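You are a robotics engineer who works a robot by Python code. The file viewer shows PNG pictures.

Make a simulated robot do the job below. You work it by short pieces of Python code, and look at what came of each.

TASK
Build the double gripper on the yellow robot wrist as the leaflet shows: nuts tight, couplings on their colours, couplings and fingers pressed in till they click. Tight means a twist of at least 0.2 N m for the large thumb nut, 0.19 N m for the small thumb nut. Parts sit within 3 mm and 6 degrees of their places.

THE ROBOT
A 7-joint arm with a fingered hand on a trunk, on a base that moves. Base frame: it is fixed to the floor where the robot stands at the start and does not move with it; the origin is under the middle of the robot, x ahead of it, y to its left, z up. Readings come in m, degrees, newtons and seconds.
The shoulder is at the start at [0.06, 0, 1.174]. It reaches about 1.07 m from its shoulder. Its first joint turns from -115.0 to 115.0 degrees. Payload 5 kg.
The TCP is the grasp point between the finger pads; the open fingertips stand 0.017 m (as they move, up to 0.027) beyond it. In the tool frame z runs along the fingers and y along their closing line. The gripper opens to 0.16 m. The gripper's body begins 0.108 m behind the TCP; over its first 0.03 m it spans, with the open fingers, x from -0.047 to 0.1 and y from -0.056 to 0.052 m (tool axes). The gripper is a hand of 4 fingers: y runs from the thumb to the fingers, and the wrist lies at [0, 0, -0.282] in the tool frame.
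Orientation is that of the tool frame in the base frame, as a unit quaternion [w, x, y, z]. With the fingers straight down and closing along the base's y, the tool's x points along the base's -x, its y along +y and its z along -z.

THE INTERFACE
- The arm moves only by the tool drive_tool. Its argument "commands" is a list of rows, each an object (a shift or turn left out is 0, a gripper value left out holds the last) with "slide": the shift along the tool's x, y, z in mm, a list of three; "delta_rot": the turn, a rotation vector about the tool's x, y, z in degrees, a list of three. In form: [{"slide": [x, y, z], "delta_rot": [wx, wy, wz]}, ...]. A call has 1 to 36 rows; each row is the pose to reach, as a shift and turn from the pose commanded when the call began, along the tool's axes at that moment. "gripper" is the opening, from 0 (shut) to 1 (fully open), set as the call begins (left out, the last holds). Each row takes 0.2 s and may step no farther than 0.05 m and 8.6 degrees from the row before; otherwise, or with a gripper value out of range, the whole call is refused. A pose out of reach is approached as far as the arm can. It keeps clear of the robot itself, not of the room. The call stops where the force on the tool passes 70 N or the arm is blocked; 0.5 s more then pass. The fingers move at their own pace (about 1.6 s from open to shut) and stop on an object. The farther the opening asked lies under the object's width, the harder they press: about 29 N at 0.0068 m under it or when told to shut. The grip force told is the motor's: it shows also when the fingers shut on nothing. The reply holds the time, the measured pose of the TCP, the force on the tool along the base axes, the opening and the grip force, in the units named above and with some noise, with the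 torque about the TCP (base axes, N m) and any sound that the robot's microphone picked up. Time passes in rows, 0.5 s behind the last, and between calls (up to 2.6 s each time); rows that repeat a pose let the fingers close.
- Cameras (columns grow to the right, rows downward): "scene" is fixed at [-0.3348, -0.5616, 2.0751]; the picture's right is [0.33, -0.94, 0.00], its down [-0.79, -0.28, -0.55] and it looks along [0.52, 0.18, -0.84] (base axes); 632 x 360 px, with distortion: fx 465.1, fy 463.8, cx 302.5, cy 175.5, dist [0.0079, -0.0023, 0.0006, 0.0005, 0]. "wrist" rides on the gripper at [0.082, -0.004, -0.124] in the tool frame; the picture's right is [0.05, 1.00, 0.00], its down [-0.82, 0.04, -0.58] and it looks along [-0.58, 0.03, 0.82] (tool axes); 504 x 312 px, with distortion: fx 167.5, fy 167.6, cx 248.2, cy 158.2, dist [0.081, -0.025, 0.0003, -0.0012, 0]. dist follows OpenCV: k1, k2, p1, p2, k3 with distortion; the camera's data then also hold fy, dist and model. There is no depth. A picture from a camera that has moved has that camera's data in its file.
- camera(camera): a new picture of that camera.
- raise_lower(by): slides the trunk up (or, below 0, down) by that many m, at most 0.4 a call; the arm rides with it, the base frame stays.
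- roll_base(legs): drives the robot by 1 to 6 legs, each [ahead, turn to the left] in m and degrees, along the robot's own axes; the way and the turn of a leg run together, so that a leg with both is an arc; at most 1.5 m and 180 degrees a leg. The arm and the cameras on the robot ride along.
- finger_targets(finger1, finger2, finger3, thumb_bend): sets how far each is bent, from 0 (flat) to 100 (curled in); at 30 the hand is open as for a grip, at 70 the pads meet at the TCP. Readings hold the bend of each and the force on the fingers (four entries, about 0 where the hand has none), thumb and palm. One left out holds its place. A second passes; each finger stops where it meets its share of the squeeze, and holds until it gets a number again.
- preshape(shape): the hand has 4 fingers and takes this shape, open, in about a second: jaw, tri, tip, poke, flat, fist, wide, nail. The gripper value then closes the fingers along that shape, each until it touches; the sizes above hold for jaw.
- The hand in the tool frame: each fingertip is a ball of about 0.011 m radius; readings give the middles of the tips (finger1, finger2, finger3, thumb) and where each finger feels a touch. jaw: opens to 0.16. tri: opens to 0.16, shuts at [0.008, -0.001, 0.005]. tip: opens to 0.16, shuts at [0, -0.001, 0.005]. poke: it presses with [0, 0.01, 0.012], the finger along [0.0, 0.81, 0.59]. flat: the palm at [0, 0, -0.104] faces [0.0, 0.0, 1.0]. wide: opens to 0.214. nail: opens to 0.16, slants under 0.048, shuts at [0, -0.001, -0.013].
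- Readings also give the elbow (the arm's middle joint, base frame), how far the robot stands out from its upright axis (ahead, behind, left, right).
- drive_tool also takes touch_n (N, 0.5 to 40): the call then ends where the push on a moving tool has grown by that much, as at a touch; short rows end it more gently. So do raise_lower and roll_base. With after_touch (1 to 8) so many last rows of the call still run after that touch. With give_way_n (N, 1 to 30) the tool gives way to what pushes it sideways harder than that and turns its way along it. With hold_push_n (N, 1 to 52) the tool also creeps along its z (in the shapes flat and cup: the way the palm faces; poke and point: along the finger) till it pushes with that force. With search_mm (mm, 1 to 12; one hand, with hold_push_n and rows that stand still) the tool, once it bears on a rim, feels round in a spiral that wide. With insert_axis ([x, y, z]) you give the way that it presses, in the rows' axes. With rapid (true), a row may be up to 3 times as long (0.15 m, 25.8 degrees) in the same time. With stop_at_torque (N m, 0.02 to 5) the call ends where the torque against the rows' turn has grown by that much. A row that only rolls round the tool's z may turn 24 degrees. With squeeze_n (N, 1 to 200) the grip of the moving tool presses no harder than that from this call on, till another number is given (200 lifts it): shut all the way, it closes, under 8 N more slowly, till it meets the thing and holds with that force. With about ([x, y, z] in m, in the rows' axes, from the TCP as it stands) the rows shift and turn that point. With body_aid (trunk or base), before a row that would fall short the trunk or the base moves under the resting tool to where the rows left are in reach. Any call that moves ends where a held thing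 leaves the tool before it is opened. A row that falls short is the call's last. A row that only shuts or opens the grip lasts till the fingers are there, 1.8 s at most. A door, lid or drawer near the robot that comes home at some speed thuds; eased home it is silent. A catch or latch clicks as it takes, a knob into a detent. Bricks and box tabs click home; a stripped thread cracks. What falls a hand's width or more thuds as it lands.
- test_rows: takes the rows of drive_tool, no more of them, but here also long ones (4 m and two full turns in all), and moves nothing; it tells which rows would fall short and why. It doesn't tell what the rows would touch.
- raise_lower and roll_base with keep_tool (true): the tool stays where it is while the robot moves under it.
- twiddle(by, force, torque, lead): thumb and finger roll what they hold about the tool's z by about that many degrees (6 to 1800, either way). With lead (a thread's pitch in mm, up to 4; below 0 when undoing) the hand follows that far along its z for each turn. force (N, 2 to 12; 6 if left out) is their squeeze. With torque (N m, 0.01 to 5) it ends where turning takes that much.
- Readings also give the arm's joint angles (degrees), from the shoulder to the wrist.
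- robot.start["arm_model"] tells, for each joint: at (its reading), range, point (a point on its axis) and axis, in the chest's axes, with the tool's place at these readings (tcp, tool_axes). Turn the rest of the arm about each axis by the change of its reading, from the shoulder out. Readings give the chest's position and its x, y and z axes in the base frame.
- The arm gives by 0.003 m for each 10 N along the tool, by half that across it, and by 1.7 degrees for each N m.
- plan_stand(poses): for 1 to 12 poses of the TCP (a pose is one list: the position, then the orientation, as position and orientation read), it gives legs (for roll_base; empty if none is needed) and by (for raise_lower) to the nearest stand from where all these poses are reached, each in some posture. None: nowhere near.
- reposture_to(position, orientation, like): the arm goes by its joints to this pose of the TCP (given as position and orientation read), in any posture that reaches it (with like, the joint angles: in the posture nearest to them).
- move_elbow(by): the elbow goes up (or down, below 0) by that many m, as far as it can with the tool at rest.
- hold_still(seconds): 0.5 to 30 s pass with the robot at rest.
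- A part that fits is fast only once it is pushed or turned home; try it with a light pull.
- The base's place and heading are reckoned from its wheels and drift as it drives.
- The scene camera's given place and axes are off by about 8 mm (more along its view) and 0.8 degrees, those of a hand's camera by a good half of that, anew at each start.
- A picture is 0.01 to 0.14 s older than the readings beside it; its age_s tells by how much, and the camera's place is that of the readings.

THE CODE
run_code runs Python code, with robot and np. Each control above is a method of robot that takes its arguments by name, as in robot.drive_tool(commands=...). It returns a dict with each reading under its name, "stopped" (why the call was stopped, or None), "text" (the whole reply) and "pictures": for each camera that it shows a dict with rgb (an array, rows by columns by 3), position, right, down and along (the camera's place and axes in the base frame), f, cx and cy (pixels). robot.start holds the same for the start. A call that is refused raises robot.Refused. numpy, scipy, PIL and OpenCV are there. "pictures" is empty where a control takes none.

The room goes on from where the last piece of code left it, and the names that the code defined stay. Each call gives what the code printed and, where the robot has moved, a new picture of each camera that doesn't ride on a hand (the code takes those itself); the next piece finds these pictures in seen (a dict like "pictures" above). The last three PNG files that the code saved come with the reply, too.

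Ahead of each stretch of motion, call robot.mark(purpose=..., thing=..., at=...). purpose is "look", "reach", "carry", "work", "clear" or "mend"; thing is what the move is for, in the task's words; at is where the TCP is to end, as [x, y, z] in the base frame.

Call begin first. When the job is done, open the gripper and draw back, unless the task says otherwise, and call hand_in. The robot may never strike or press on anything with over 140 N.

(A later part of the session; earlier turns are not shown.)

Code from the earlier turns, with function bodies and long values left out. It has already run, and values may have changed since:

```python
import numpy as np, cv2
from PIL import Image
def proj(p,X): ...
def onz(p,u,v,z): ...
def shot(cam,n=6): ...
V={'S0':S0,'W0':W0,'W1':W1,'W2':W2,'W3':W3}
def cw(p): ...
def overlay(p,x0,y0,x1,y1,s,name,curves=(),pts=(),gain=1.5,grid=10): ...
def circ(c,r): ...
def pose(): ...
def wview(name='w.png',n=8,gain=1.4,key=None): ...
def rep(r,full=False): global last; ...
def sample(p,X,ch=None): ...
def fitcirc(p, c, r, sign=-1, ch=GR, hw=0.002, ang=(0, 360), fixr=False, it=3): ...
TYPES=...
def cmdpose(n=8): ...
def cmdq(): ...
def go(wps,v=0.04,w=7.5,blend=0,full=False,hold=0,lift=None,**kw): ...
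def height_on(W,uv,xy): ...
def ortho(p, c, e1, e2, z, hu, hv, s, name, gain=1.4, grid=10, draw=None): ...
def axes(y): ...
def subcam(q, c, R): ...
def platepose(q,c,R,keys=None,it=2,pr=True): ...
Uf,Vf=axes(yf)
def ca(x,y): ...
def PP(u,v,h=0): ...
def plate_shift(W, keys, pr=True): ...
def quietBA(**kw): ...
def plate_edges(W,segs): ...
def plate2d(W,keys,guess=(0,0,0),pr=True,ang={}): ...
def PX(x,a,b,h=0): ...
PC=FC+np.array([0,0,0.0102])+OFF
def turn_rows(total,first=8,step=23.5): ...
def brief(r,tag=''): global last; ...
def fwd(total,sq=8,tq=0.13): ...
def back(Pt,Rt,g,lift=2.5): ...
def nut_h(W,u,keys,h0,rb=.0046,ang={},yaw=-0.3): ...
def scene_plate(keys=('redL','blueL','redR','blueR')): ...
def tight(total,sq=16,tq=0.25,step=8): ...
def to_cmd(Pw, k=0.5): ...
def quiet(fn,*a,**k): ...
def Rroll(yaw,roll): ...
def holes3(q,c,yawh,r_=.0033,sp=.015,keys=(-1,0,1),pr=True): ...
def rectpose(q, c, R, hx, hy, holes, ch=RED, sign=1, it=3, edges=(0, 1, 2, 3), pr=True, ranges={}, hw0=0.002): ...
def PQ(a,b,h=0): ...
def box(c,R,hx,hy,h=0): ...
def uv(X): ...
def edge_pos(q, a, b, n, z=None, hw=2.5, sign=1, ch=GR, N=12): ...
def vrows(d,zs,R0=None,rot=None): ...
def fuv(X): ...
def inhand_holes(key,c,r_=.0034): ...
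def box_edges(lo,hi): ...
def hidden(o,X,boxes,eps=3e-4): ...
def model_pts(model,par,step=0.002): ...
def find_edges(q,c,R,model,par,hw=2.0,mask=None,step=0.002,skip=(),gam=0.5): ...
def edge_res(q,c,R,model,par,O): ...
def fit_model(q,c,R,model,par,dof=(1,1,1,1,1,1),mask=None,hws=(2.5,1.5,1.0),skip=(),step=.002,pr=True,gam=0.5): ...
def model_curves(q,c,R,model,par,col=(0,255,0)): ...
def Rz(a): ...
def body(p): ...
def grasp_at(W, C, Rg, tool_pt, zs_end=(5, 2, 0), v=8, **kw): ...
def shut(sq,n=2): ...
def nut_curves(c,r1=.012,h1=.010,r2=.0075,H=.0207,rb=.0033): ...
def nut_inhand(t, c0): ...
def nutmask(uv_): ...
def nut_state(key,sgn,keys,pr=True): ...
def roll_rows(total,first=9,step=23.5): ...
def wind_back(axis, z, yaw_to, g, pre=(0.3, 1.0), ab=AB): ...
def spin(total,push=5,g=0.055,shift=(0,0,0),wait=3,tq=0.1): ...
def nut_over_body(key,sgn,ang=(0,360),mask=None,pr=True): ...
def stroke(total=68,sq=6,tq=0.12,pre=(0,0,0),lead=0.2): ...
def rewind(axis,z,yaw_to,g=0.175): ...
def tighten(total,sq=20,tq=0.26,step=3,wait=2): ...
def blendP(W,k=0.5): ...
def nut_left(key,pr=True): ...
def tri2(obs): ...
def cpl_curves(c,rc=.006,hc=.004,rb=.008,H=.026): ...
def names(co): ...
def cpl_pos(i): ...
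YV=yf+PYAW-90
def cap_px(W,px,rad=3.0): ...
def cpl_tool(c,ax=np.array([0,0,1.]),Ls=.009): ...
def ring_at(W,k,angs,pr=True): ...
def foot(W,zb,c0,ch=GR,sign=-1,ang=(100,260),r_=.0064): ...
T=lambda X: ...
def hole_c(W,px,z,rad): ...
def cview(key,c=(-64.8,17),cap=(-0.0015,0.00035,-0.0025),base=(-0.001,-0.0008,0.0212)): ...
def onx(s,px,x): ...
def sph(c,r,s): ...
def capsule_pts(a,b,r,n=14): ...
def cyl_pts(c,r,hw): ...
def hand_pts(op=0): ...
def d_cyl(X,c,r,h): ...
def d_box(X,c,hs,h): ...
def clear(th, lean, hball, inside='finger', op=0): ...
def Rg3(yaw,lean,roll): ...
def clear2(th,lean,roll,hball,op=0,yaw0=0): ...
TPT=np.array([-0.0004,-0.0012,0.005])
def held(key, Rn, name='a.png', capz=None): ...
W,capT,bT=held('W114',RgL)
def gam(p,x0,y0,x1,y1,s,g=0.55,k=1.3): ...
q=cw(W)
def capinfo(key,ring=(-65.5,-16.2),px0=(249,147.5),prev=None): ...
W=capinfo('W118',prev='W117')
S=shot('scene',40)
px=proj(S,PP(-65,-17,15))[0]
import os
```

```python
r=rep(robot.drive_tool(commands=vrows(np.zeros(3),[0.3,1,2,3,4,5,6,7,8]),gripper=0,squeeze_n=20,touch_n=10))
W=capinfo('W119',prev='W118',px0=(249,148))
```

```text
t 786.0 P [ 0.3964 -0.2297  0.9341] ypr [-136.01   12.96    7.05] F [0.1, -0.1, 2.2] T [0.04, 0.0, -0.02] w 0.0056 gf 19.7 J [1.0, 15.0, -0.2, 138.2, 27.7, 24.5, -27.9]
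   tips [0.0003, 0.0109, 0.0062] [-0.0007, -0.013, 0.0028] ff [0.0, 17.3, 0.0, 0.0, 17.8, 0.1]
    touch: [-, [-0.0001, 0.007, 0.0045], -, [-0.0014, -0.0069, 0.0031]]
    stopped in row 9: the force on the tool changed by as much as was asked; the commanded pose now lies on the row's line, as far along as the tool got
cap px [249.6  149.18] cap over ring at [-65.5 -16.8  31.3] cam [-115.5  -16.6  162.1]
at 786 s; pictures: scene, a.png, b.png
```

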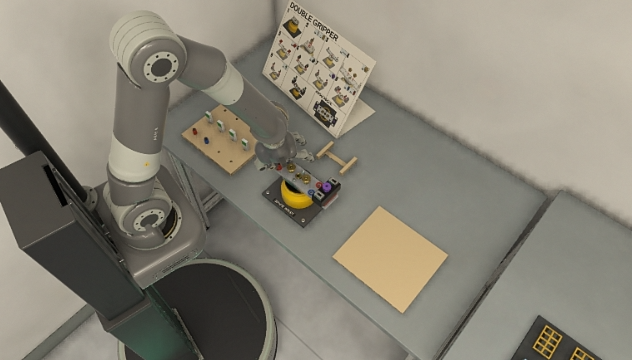

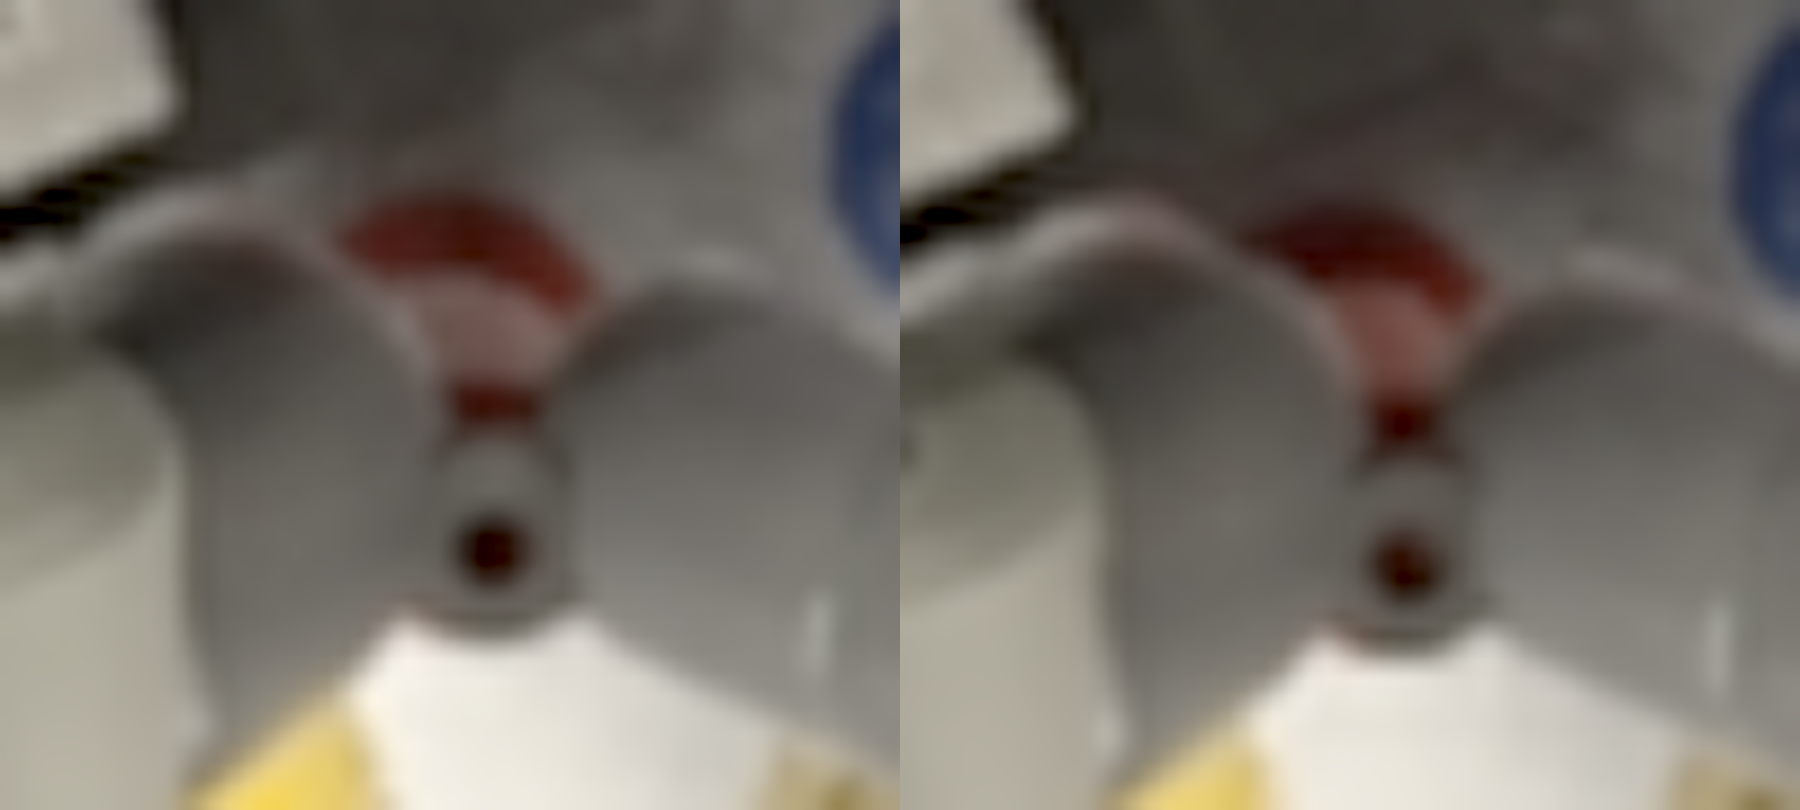

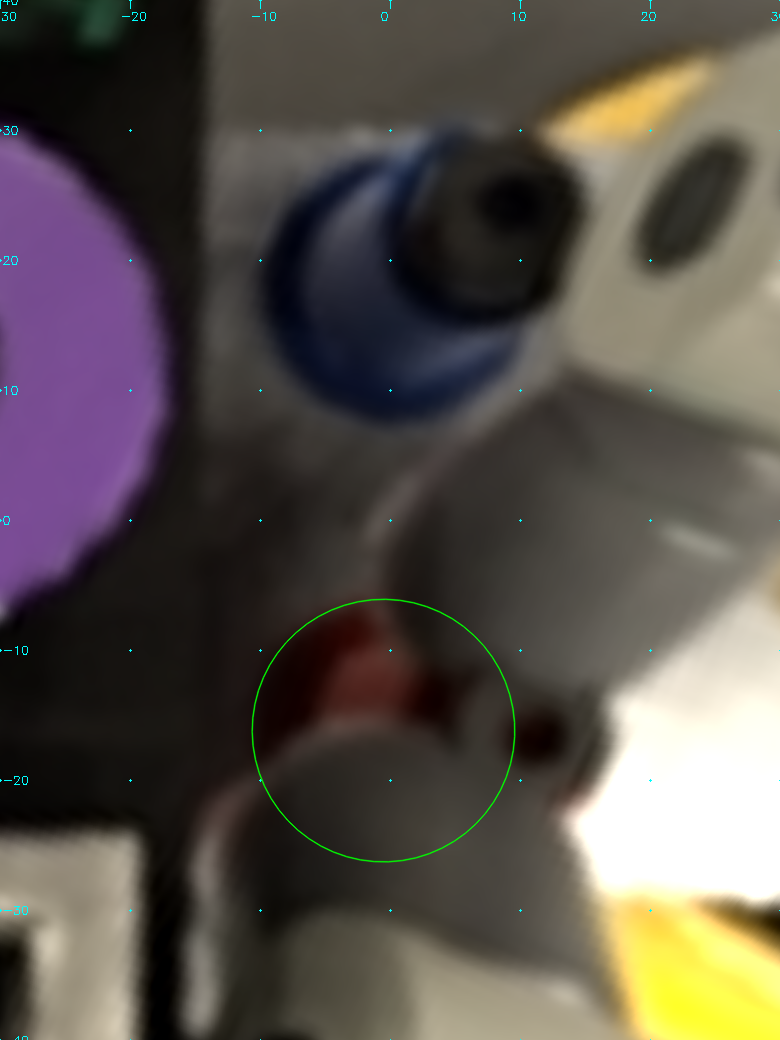

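```python
W=wview(None,40,key='W119b')
from scipy.ndimage import gaussian_filter1d as gf
def radial(W,c,a0,a1,ch):
    q=cw(W); t=np.radians(np.arange(a0,a1,3.)); ss=np.linspace(2,13,111)
    X=PP(*c)+(np.cos(t)[:,None,None]*Uf+np.sin(t)[:,None,None]*Vf)*ss[None,:,None]/1e3
    G=sample(q,X)[...,ch].mean(0); D=-gf(G,2,order=1); return ss,G,D
for k in ['W115b','W116','W117','W118','W119b']:
    W=V[k]; q=cw(W)
    cb,rb,e=fitcirc(q,PP(-65,17.5),.0101,*TYPES['blueL'][1:],hw=.0015,ang=(75,280),fixr=True)
    o=uv(cb)[:2]; out=[]
    for (a0,a1) in [(120,140),(140,160),(160,180)]:
        ss,G,D=radial(W,o+[-0.45,-34],a0,a1,1); m=(ss>3)&(ss<8.5); out.append(ss[m][D[m].argmax()].round(2))
    ob=[]
    for (a0,a1) in [(160,190),(190,220),(220,250)]:
        ss,G,D=radial(W,o,a0,a1,1); m=(ss>3)&(ss<8.5); ob.append(ss[m][D[m].argmax()].round(2))
    px=cap_px(W,(249,148),2.8); X=height_on(W,px,PP(*(o+[-0.45,-34])))
    pb=cap_px(W,proj(q,PP(*o,23.7))[0],2.6); Xb=height_on(W,pb,PP(*o))
    print(k,'blue ring',o.round(2),round(e,2),'red base edge',out,'blue base edge',ob,'red cap',(uv(X)-[o[0]-.45,o[1]-34,0]).round(1),'blue cap',(uv(Xb)-[*o,0]).round(1),'tool base',(uv(W['P']+W['R']@bT)-[o[0]-.45,o[1]-34,0]).round(1))
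S2=shot('scene',40); px=proj(S2,PP(-65,-17,15))[0]
Image.fromarray(np.hstack([gam(s_,int(px[0])-12,int(px[1])-9,int(px[0])+12,int(px[1])+13,36,0.9,1.3) for s_ in (S,S2)])).save('b.png')
```

```text
W115b blue ring [-64.27  17.03] 0.42 red base edge [np.float64(7.3), np.float64(6.2), np.float64(6.1)] blue base edge [np.float64(7.5), np.float64(7.3), np.float64(7.2)] red cap [ 0.   1.8 30.7] blue cap [-0.3  0.4 24.5] tool base [-0.8  2.7  5.8]
W116 blue ring [-64.76  16.84] 0.41 red base edge [np.float64(5.7), np.float64(5.4), np.float64(5.4)] blue base edge [np.float64(7.3), np.float64(5.8), np.float64(7.4)] red cap [ 0.  -0.5 33.5] blue cap [-0.2  0.3 24.4] tool base [-1.3 -0.1 10.8]
W117 blue ring [-64.65  17.41] 0.36 red base edge [np.float64(6.2), np.float64(5.9), np.float64(5.9)] blue base edge [np.float64(7.5), np.float64(7.3), np.float64(7.8)] red cap [-0.  -0.6 28.1] blue cap [-0.4  0.5 24.7] tool base [-1.3  0.1  5.1]
W118 blue ring [-64.39  17.76] 0.39 red base edge [np.float64(6.3), np.float64(6.1), np.float64(6.1)] blue base edge [np.float64(8.0), np.float64(7.6), np.float64(8.1)] red cap [-0.  -1.3 27.8] blue cap [-0.4  0.5 24.1] tool base [-1.4 -0.4  3.7]
W119b blue ring [-64.03  17.59] 0.47 red base edge [np.float64(7.0), np.float64(6.7), np.float64(6.0)] blue base edge [np.float64(7.7), np.float64(7.5), np.float64(8.1)] red cap [-0.  -0.4 28.6] blue cap [-0.3  0.5 24.7] tool base [-1.2  0.2  0.9]
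at 786 s; pictures: b.png
```

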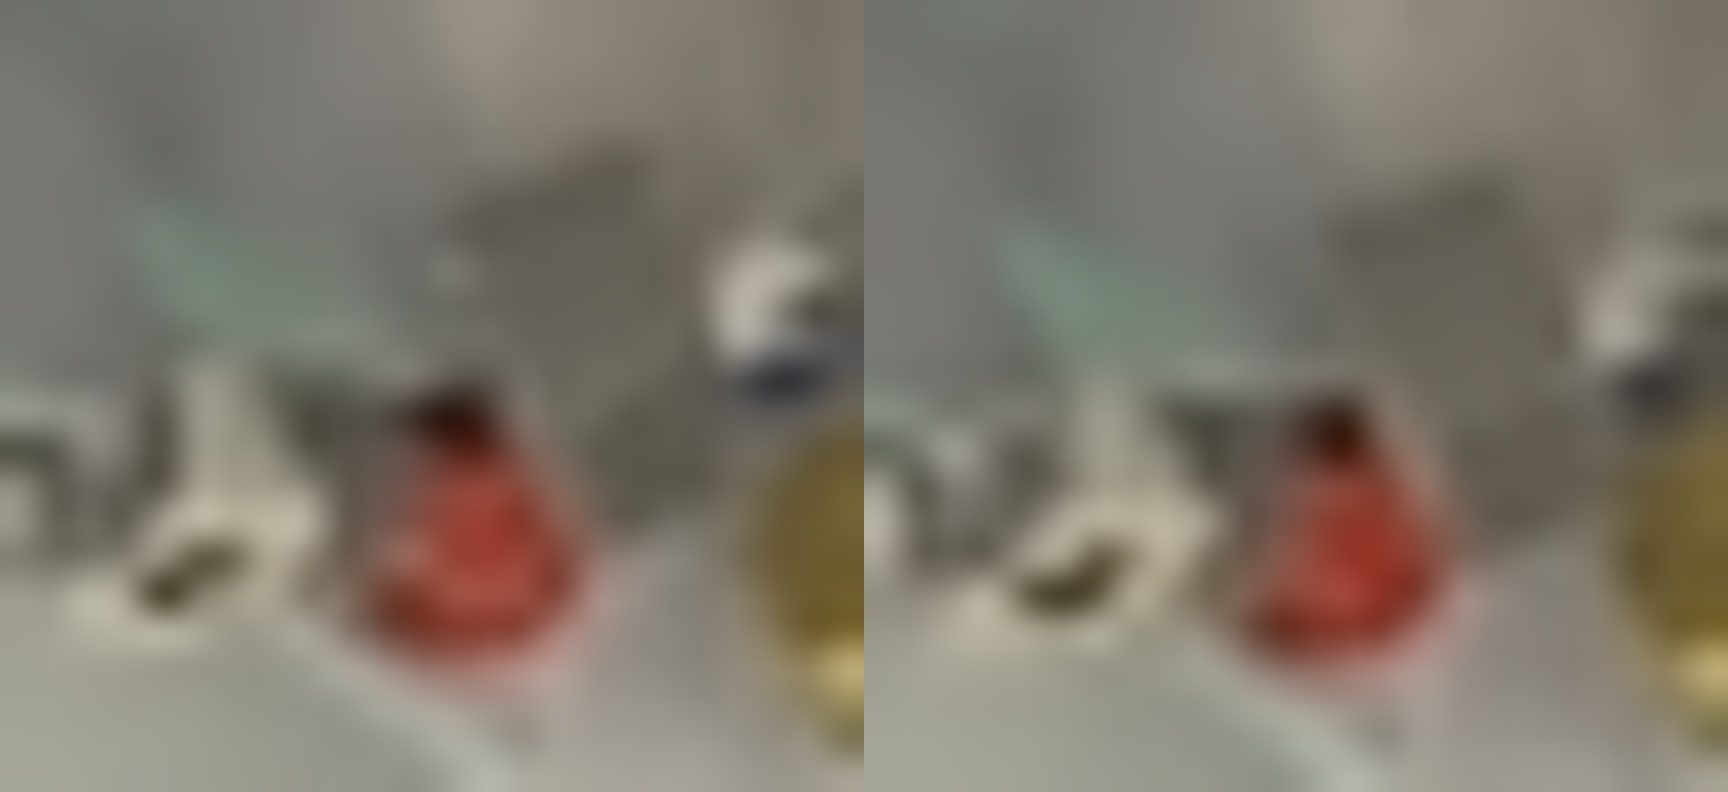

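```python
robot.mark(purpose='work',thing='red coupling',at=(cmdq()[0]+[0,0,.024]).round(4).tolist())
d=Uf*0.0008
r=rep(robot.drive_tool(commands=vrows(d*.5,[-0.5])+vrows(d,[-1,-2,-5,-11,-18,-24,-27]),gripper=0.115))
W=wview('w.png',16,key='W120'); q=cw(W)
ortho(q,PP(-65,0),Uf,Vf,PC[2],30,40,13,'b.png',gain=1.8)
def pair(W,sgn=-1):
    q=cw(W); far='blueL' if sgn<0 else 'redR'
    cb,rb,e=fitcirc(q,PP(sgn*65,17.3),.0101,*TYPES[far][1:],hw=.002,ang=(75,280),fixr=True); o=uv(cb)[:2]; n=o+[-0.45,-34]
    pb=cap_px(W,proj(q,PP(*o,23.7))[0],2.6); pn=cap_px(W,proj(q,PP(*n,27))[0],2.6)
    print('far ring',o.round(2),round(e,2),'far cap',(uv(height_on(W,pb,PP(*o)))-[*o,0]).round(1),'near cap',(uv(height_on(W,pn,PP(*n)))-[*n,0]).round(1)); return n,pn
n,pn=pair(W)
```

```text
t 788.8 P [ 0.396  -0.2304  0.9605] ypr [-135.94   12.93    7.11] F [0.2, 0.3, 0.4] T [-0.01, 0.0, 0.0] w 0.0189 gf 0.0 J [-1.0, 11.0, -2.4, 137.6, 21.8, 29.2, -24.1]
   tips [0.0002, 0.0185, 0.0061] [-0.0001, -0.0221, 0.0037] ff [0.0, 0.0, 0.0, 0.0, 0.0, 0.1]
far ring [-64.93  17.89] 0.44 far cap [-0.1  0.1 25.5] near cap [ 0.  -0.2 32.3]
at 789 s; pictures: scene, w.png, b.png
```

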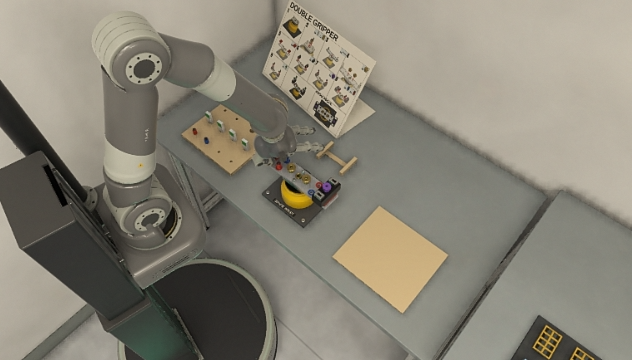

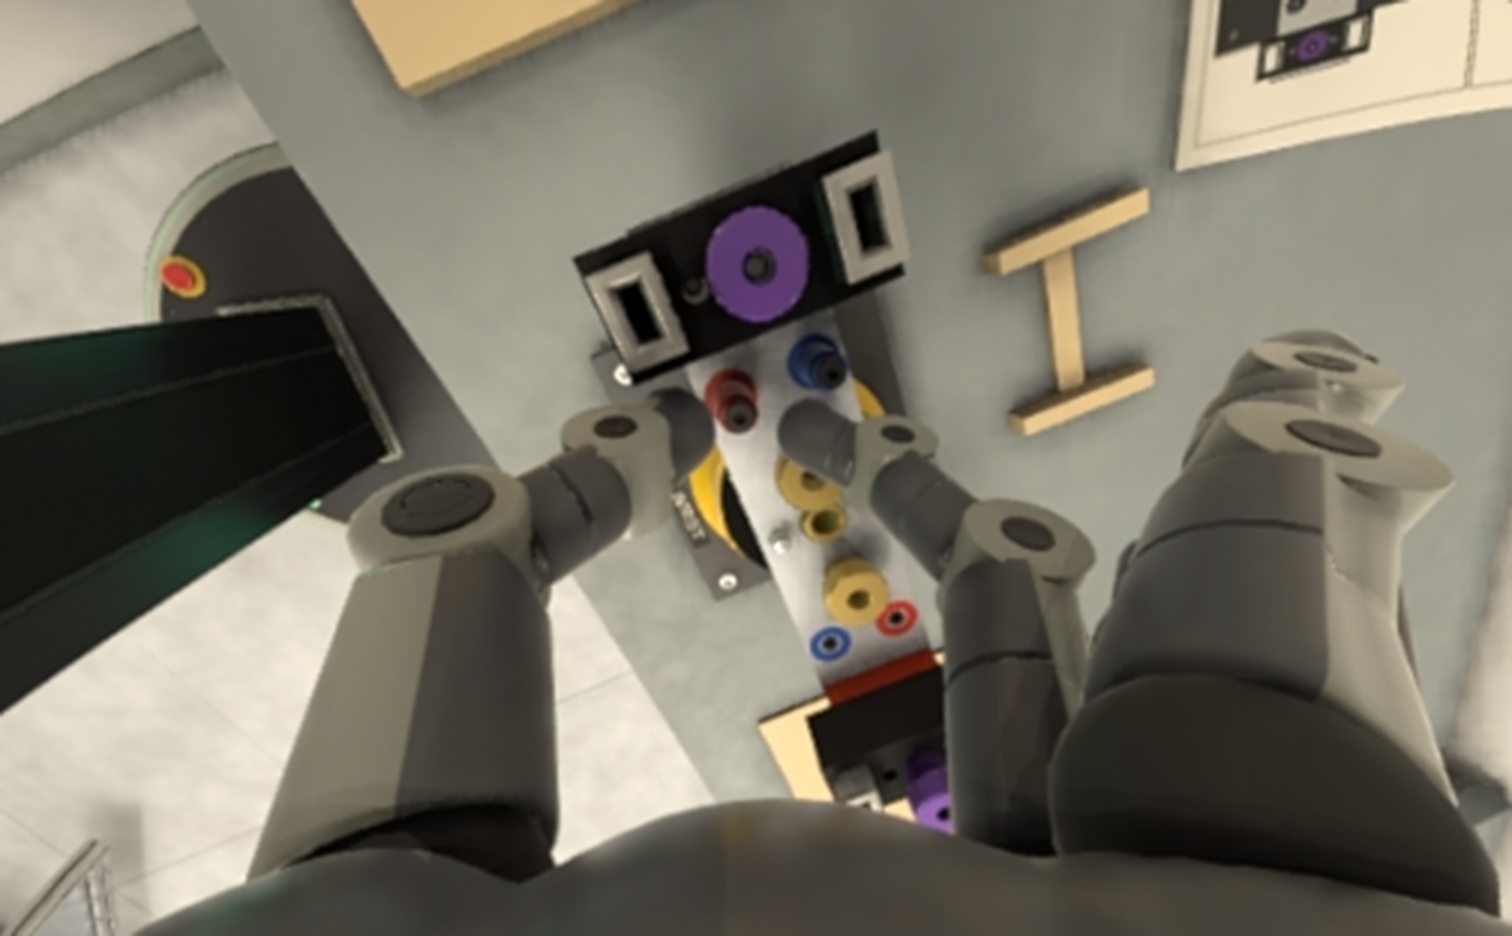

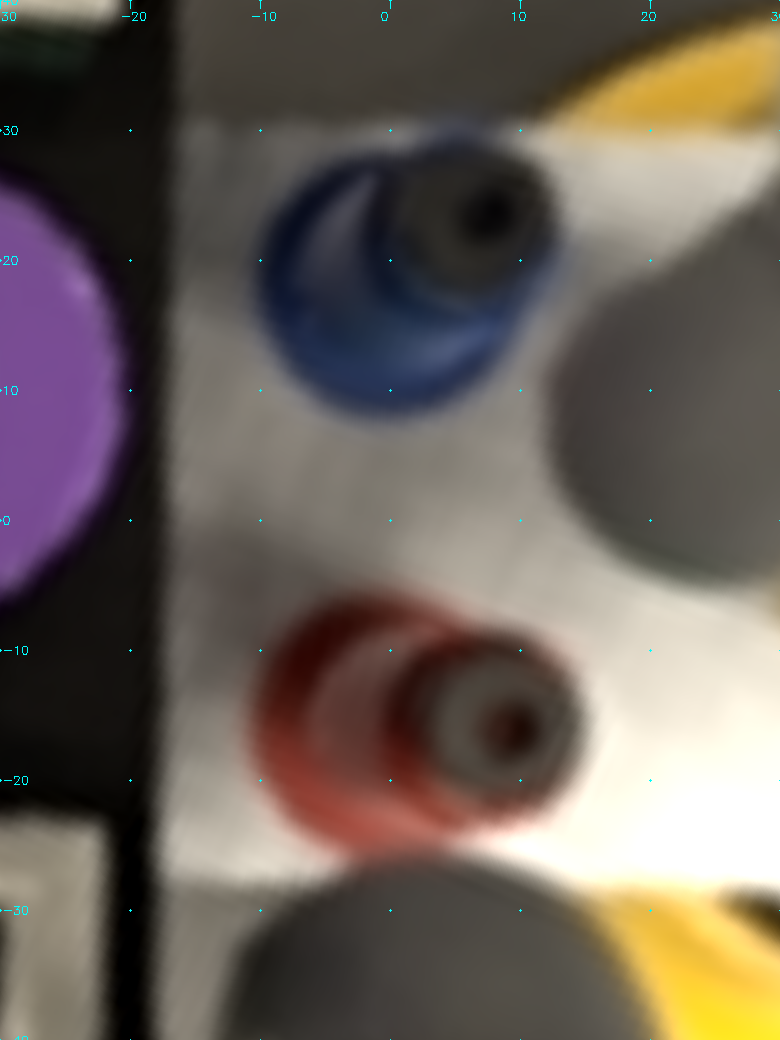

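```python
P,R=pose(); ball=P+R@np.array([0,0.011,0.006]); tgt=PP(n[0]+0.4,n[1]); d=(tgt-ball)*[1,1,0]; print(d*1e3,uv(ball))
robot.mark(purpose='work',thing='red coupling',at=(P+d-[0,0,.011]).round(4).tolist())
r=brief(robot.drive_tool(commands=vrows(d*.35,[0])+vrows(d*.8,[0.5])+vrows(d,[2]),gripper=0,squeeze_n=15))
r=rep(robot.drive_tool(commands=vrows(np.zeros(3),list(np.arange(1,15)*1.5)),touch_n=19))
W=wview('w.png',8,key='W121'); P,R=pose(); print('ball',uv(P+R@np.array(r['fingertips'][1])).round(1),cmdq()[0])
ortho(cw(W),PP(-65,0),Uf,Vf,PC[2],30,40,13,'b.png',gain=1.8)
```

```text
[-8.72979087  7.93841006 -0.        ] [-61.16083551  -4.94473456  45.55035901]
 t 789.8 [ 0.3867 -0.2228  0.9584] yaw -136.01 F [0.2, 0.2, 0.5] T [0.0, 0.02, 0.03] w 0.0 ff 0.0 0.0 J -0.7 -2.0 -24.7  []
t 793.0 P [ 0.3875 -0.2231  0.9483] ypr [-136.13   13.01    7.52] F [-1.6, 1.1, 4.7] T [-0.06, 0.0, -0.01] w 0.0 gf 15.0 J [0.4, 11.4, -0.8, 140.2, 26.4, 25.5, -26.8]
   tips [-0.0002, 0.0059, 0.0043] [0.0, -0.011, 0.0039] ff [0.1, 0.0, 0.0, 0.0, 0.0, 0.0]
    heard: snap
    stopped in row 14: the force on the tool changed by as much as was asked; the commanded pose now lies on the row's line, as far along as the tool got
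ball [-66.1 -20.7  34.3] [ 0.38624555 -0.22218648  0.94631664]
at 793 s; pictures: scene, w.png, b.png
```

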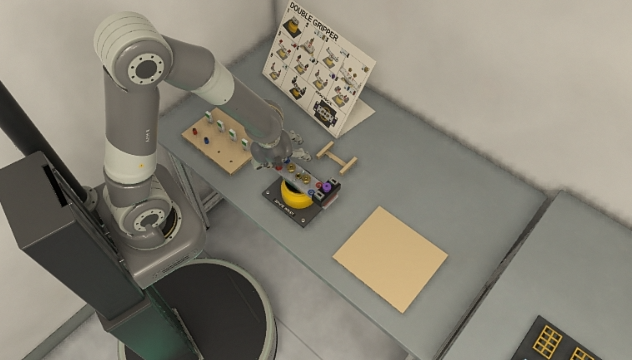

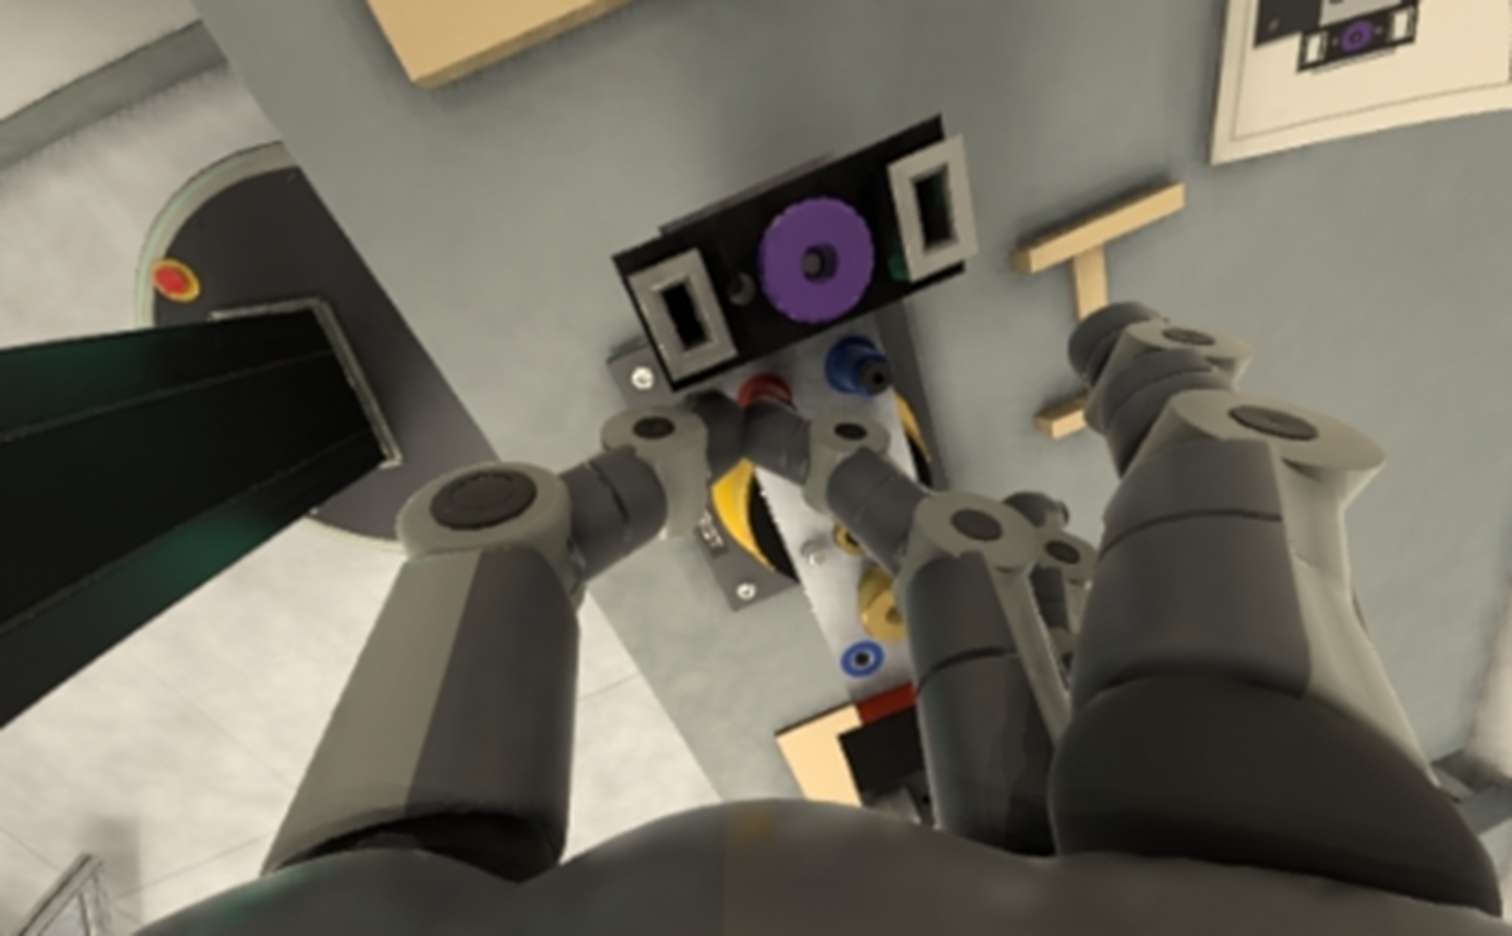

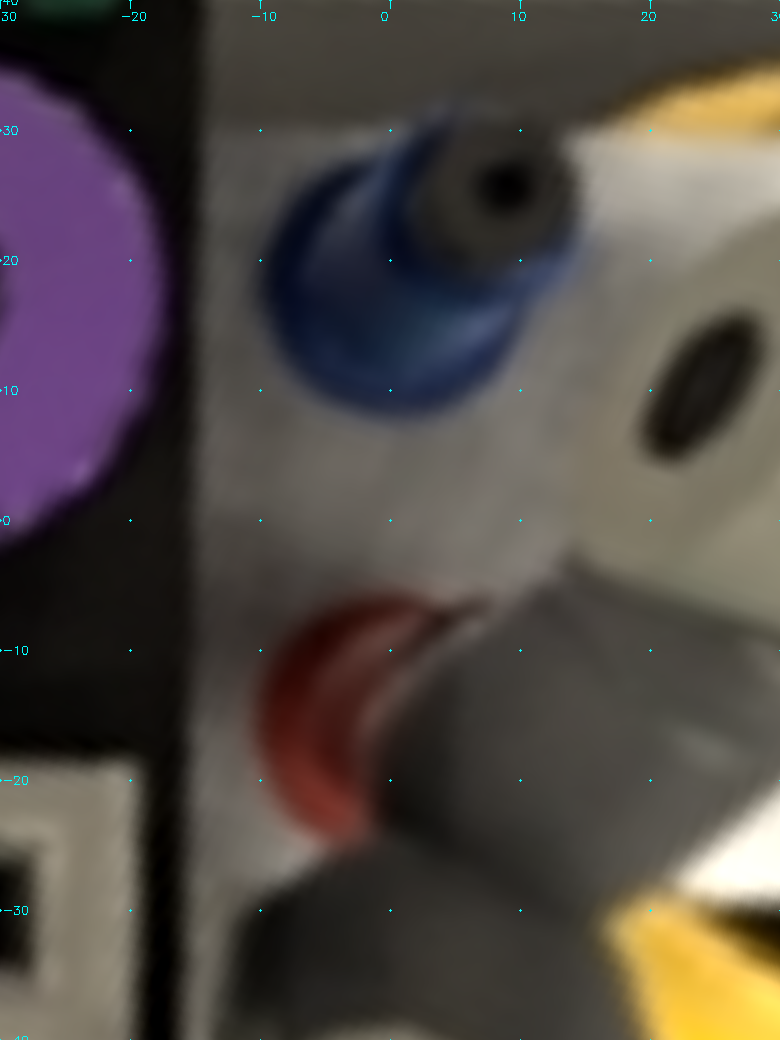

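```python
Rg0=Rg3(YV,0,-3)
C=cpl_pos(3)+Vf*0.0008-Uf*0.001; C[2]=0.8394-0.0078
hov=C-Rg0@TPT+[0,0,0.028]
robot.mark(purpose='reach',thing='red coupling',at=(C-Rg0@TPT).round(4).tolist())
P0,R0=cmdq()
r=go([(P0+[0,0,0.058],R0),(PP(-190,-35,98),Rg3(YV-10,7,-5)),(hov+[0,0,0.055],Rg0),(hov,Rg0)],v=0.04,blend=1.0,lift=[4,12,25],gripper=0.17)
W=wview('w.png',8,key='W122'); q=cw(W)
cc=C.copy(); cc[2]=0.8394; px=cap_px(W,proj(q,cc)[0],3); px=cap_px(W,px,2.6); cc=onz(q,*px,0.8394); print(px,fuv(cc))
x0,y0=int(px[0]-50),int(px[1]-40)
overlay(q,x0,y0,x0+100,y0+80,12,'a.png',curves=cpl_curves(cc,.0057,.0035,.007,.0237),gain=1.6)
```

```text
t 796.8 P [0.5057 0.1199 0.8649] ypr [-114.08    0.35    2.81] F [0.4, -0.7, -0.1] T [0.03, 0.04, -0.03] w 0.0269 gf 0.0 J [-49.1, 34.5, 7.9, 117.4, -21.7, 31.0, 47.8]
   tips [0.0, 0.0234, 0.006] [-0.0003, -0.0255, 0.0036] ff [0.1, 0.1, 0.0, 0.1, 0.1, 0.1]
    err to target (mm) [ 1.9 -1.5  0.3]
[245.01204268 132.95665808] [-430.12034062  -57.49357347  839.4       ]
at 797 s; pictures: scene, w.png, a.png
```

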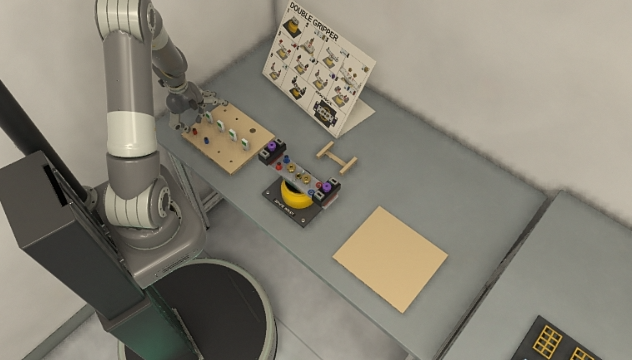

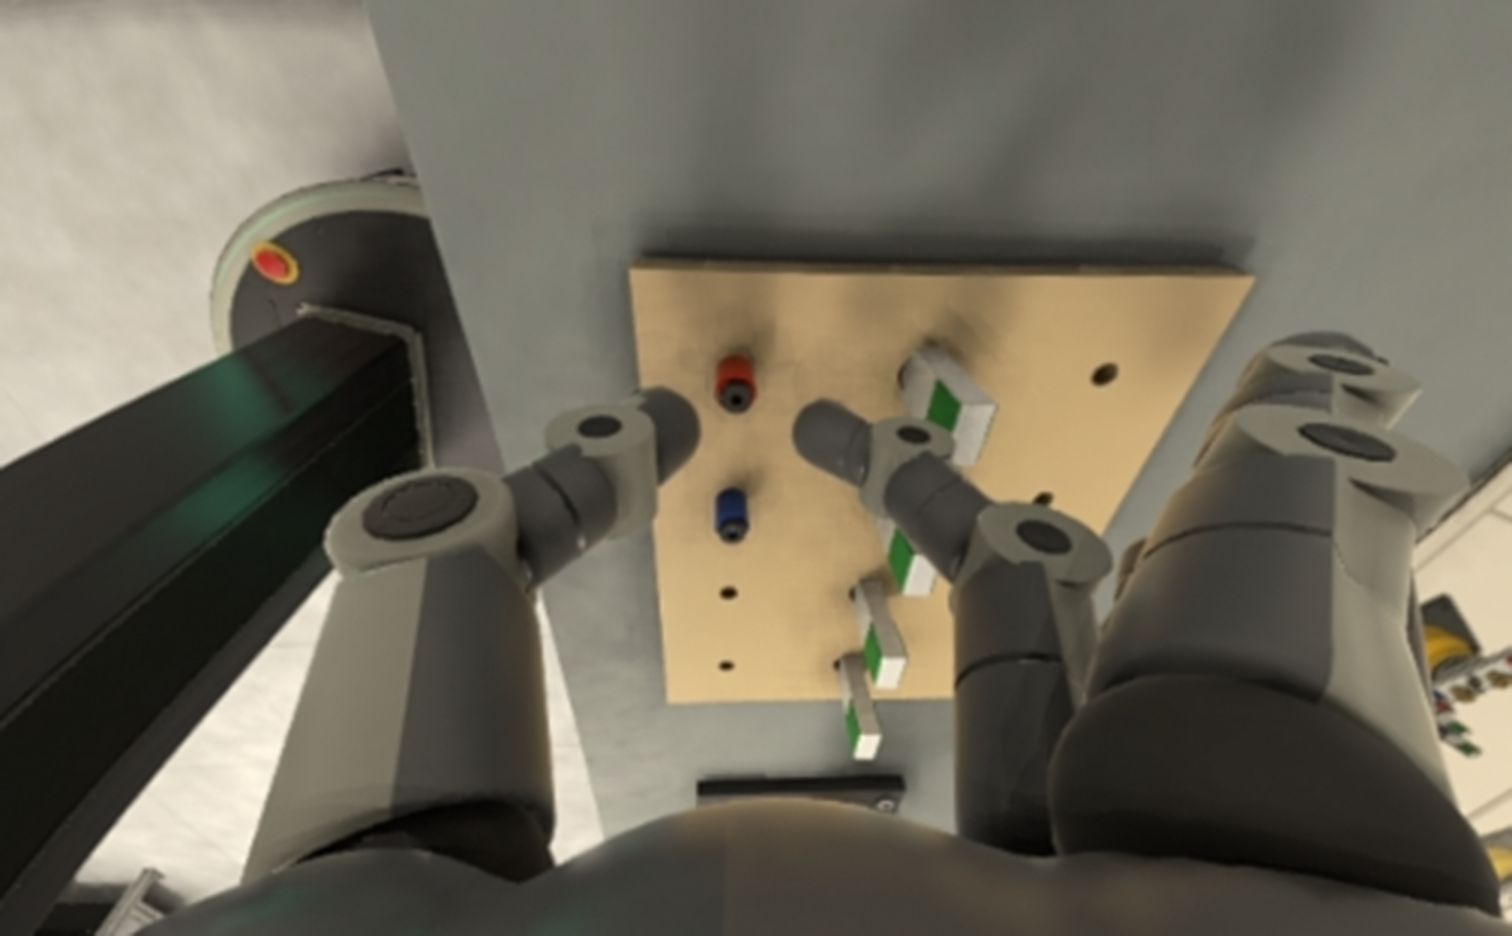

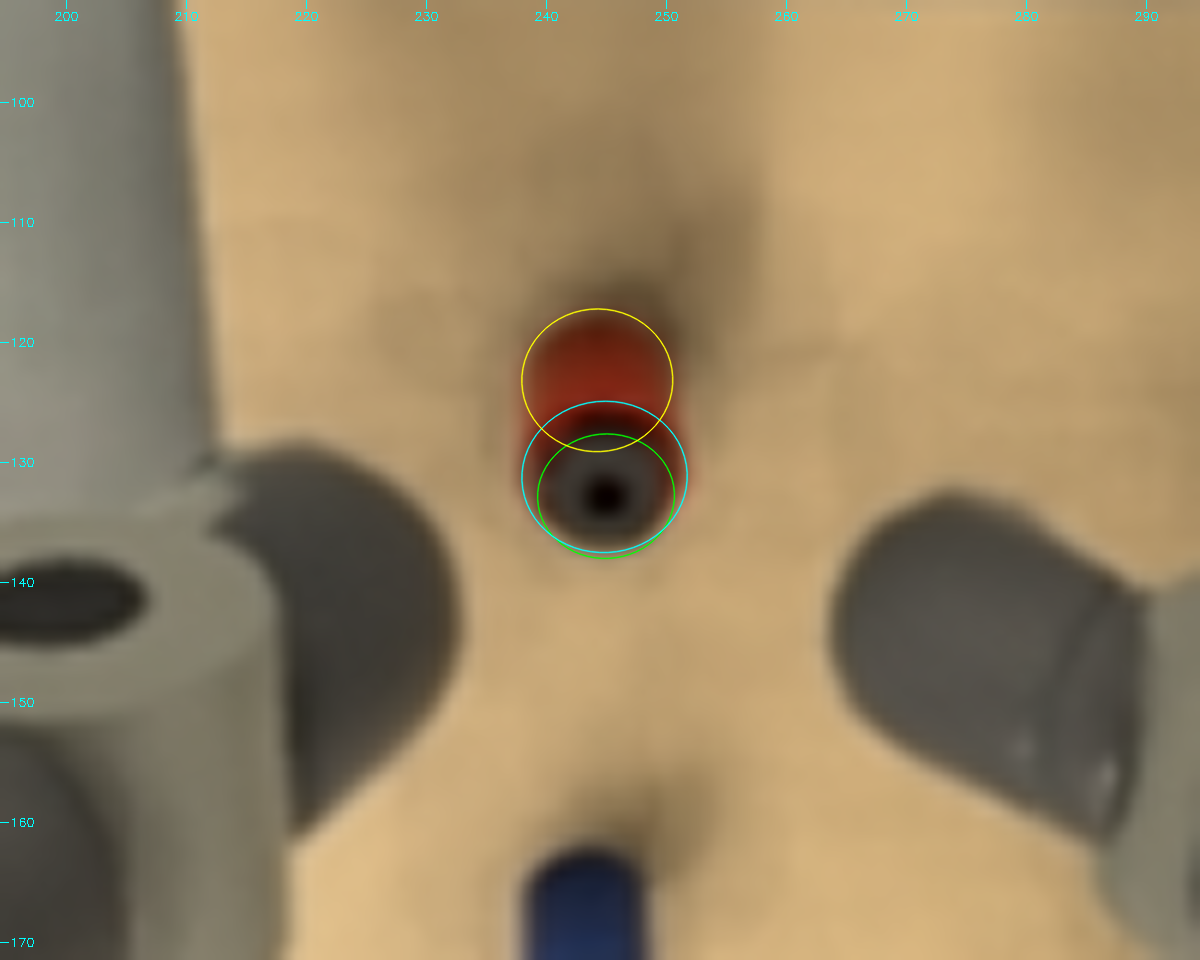

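```python
r=grasp_at(blendP(W),cc-[0,0,.0082],Rg0,TPT,v=6,gripper=0.15,touch_n=3)
W=wview(None,8,key='W123'); q=cw(W); P,R=pose()
px=cap_px(W,proj(q,cc)[0],2.8); c2=onz(q,*px,0.8394); e=(R.T@(c2-P)*1e3)-(TPT*1e3+R.T@np.array([0,0,8.2])); print('cap error in tool',e.round(1))
if np.abs(e[:2]).max()<1.3 and r['stopped'] is None:
    r=shut(10); W,capT,bT=held('W124',Rg0,capz=TPT+Rg0.T@np.array([0,0,.0082]))
```

```text
shift [-0.7  0.   0. ] down 29.4 rot [-0.2 -0.2 -0.1]
t 798.5 P [0.5053 0.121  0.8365] ypr [-1.1411e+02 -1.0000e-01  3.1100e+00] F [0.0, -0.6, -0.6] T [0.01, -0.03, -0.02] w 0.0234 gf 0.1 J [-51.0, 38.1, 6.1, 116.9, -22.0, 27.3, 50.5]
   tips [0.0001, 0.0223, 0.0064] [0.0002, -0.0255, 0.0042] ff [0.1, 0.1, 0.0, 0.0, 0.0, 0.0]
cap error in tool [-0.1 -1.7  0.2]
at 799 s; pictures: scene
```

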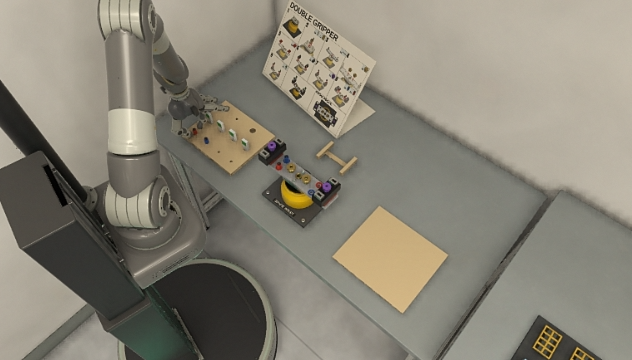

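```python
r=rep(robot.drive_tool(commands=[{'slide':[0,-1.5,0]}]*3,gripper=0,squeeze_n=10))
W,capT,bT=held('W124',Rg0,capz=TPT+Rg0.T@np.array([0,0,.0082]))
```

```text
t 799.6 P [0.5036 0.1229 0.8355] ypr [-1.1412e+02 -8.0000e-02  3.1900e+00] F [-0.5, -0.5, -0.5] T [0.02, -0.04, -0.02] w 0.01 gf 10.5 J [-51.3, 38.1, 6.1, 117.2, -22.0, 27.1, 50.8]
   tips [0.0002, 0.0152, 0.0056] [0.0001, -0.0176, 0.0034] ff [0.0, 6.1, 0.0, 0.1, 6.0, 0.0]
    mean force: [-0.27, -0.01, 0.14]
    touch: [-, [-0.0017, 0.0072, 0.0056], -, [-0.0011, -0.0082, 0.0046]]
cap [-1.2 -0.5 -3.2] base [ 1.   0.  20.6] base off (world mm) [2.54 1.31 0.  ] 0.45 px [248.54 149.07]
at 800 s; pictures: scene, w.png, a.png
```

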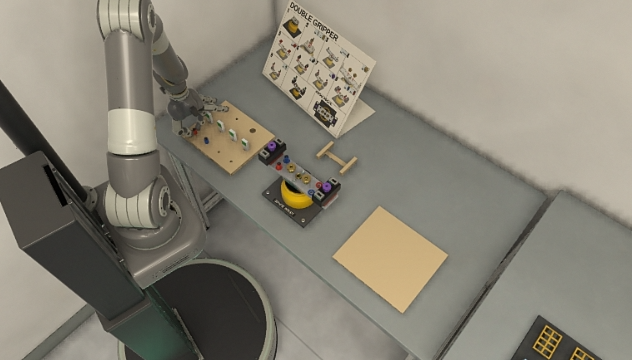

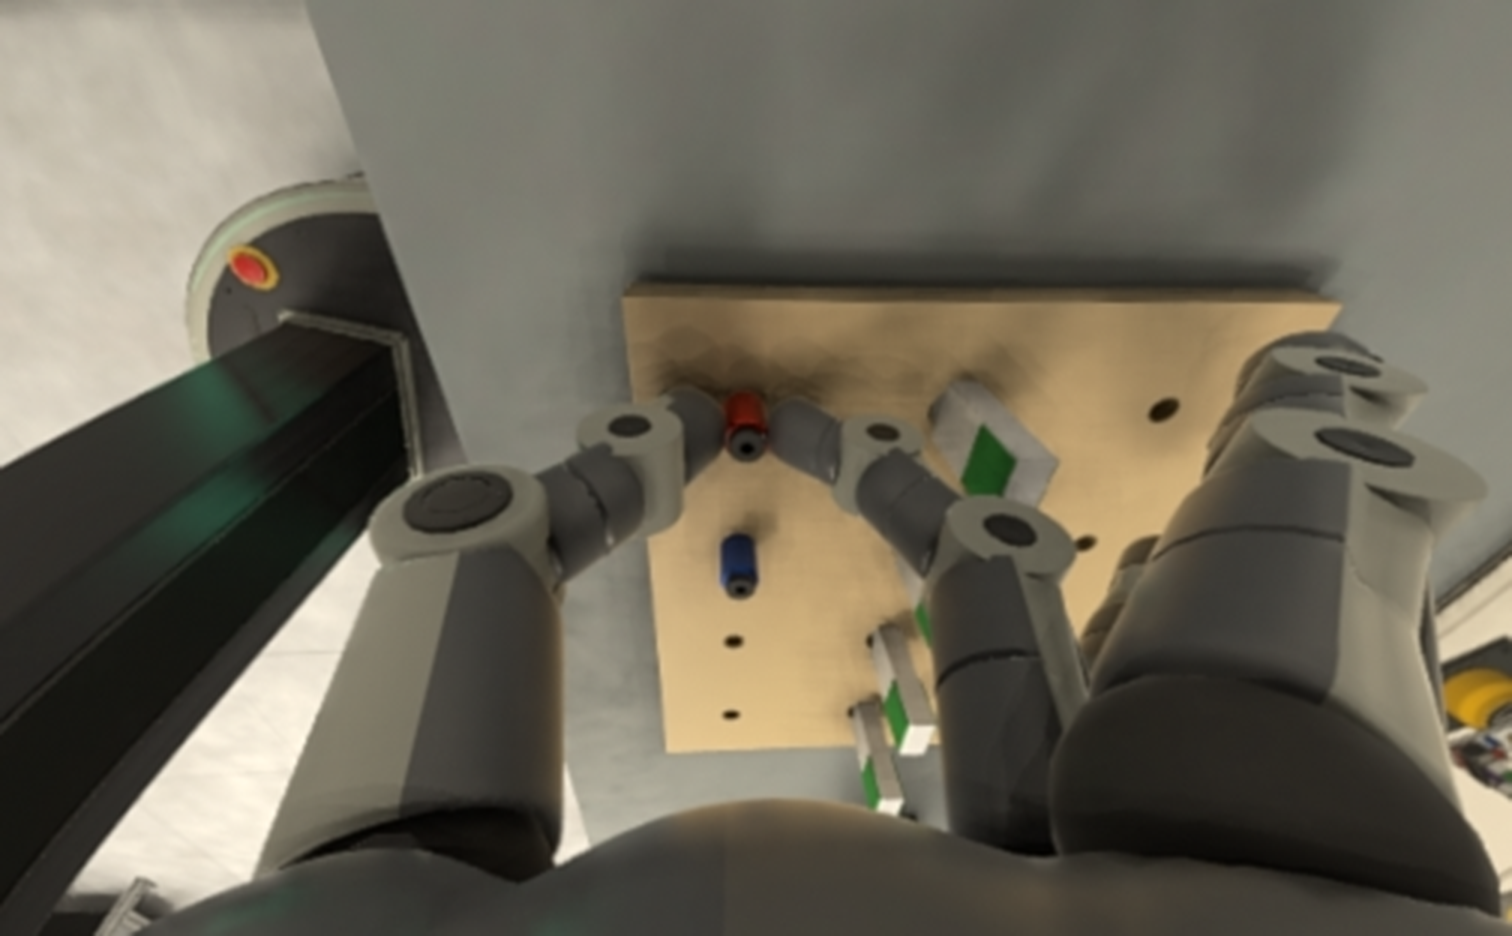

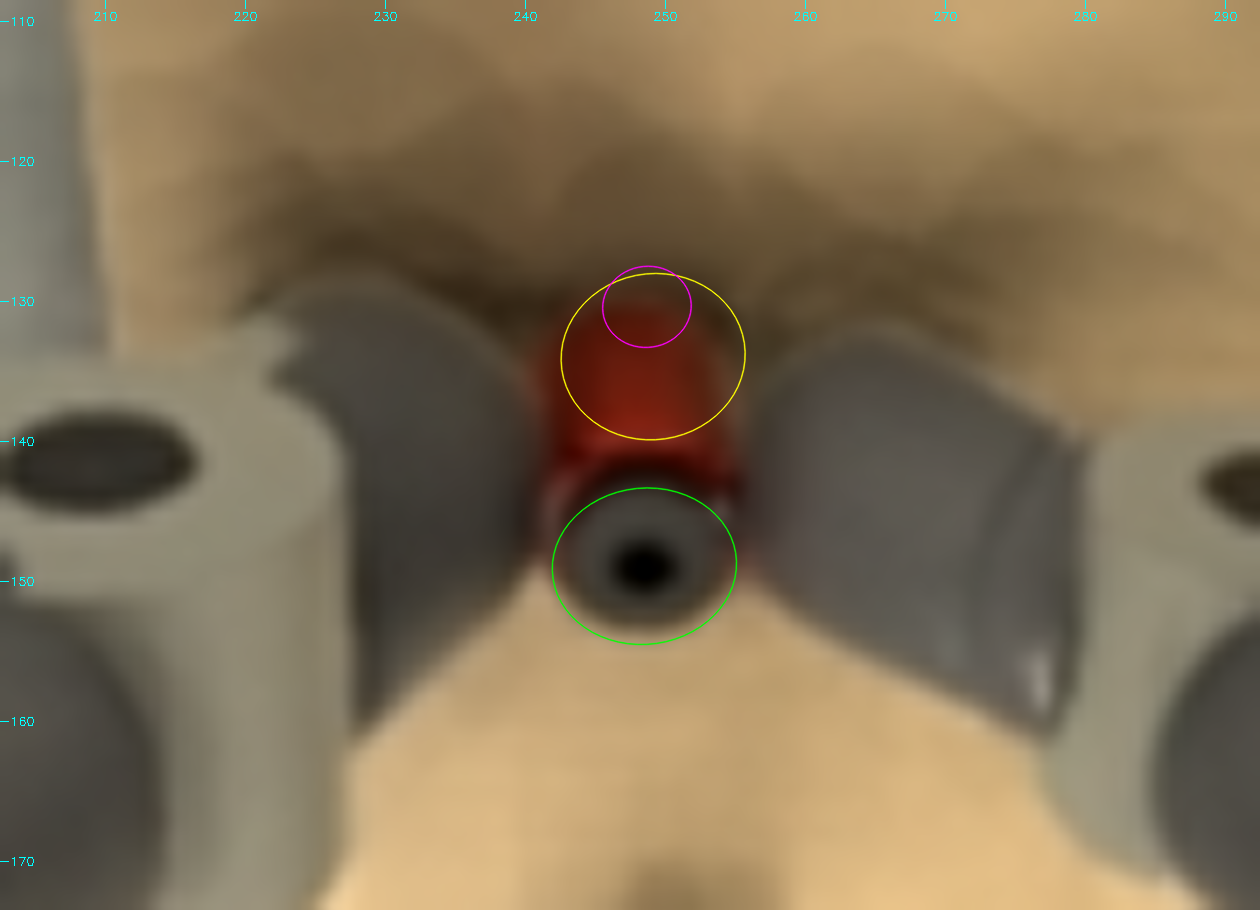

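```python
dn0=Rg0.T@np.array([0,0,-1.]); baseT=capT+dn0*.0232
H=PP(66.8,16.5); seat=H-Rg0@baseT; hov=seat+[0,0,.024]
robot.mark(purpose='carry',thing='red coupling',at=seat.round(4).tolist())
P0,R0=cmdq()
r=go([(P0+[0,0,0.085]+Uf*.01,Rg0),(PP(-190,-15,112),Rg0),(PP(-50,5,112),Rg0),(seat+[0,0,.07]-Uf*.008,Rg0),(hov,Rg0)],v=0.04,blend=1.0,lift=[2,6,12,22,40])
W,capT,bT=held('W125',Rg0,capz=capT)
q=cw(W); c,ci=ring_at(W,'redR',[(0,360)]); c2,ci2=ring_at(W,'blueR',[(0,360)])
ortho(q,PP(65,0),Uf,Vf,PC[2],30,40,13,'b.png',gain=1.3,draw=[(circ(c,.0101),(0,255,0)),(circ(ci,.0054),(0,255,0))])
```

```text
t 804.4 P [ 0.3744 -0.3635  0.9528] ypr [-1.1411e+02  3.0000e-02  3.0100e+00] F [0.6, -0.8, -0.4] T [0.03, 0.01, -0.02] w 0.0106 gf 9.9 J [5.3, 21.5, -5.0, 121.1, -5.2, 40.3, -36.7]
   tips [0.0002, 0.0152, 0.0056] [-0.0003, -0.0169, 0.0045] ff [0.1, 8.4, 0.0, 0.0, 8.4, 0.0]
    touch: [-, [-0.0005, 0.0066, 0.0047], -, [-0.0007, -0.0065, 0.0036]]
    err to target (mm) [-0.4 -0.4 -1.8]
cap [-1.9 -0.  -3.2] base [-2.2 -1.1 20.5] base off (world mm) [ 0.01 -0.34  0.  ] 0.37 px [249.04 149.73]
redR outer [67.52 16.64] 0.35 inner [66.86 16.48] 5.04 0.36
blueR outer [ 66.7  -17.58] 0.43 inner [ 66.75 -17.66] 5.17 0.39
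at 804 s; pictures: scene, w.png, a.png, b.png
```

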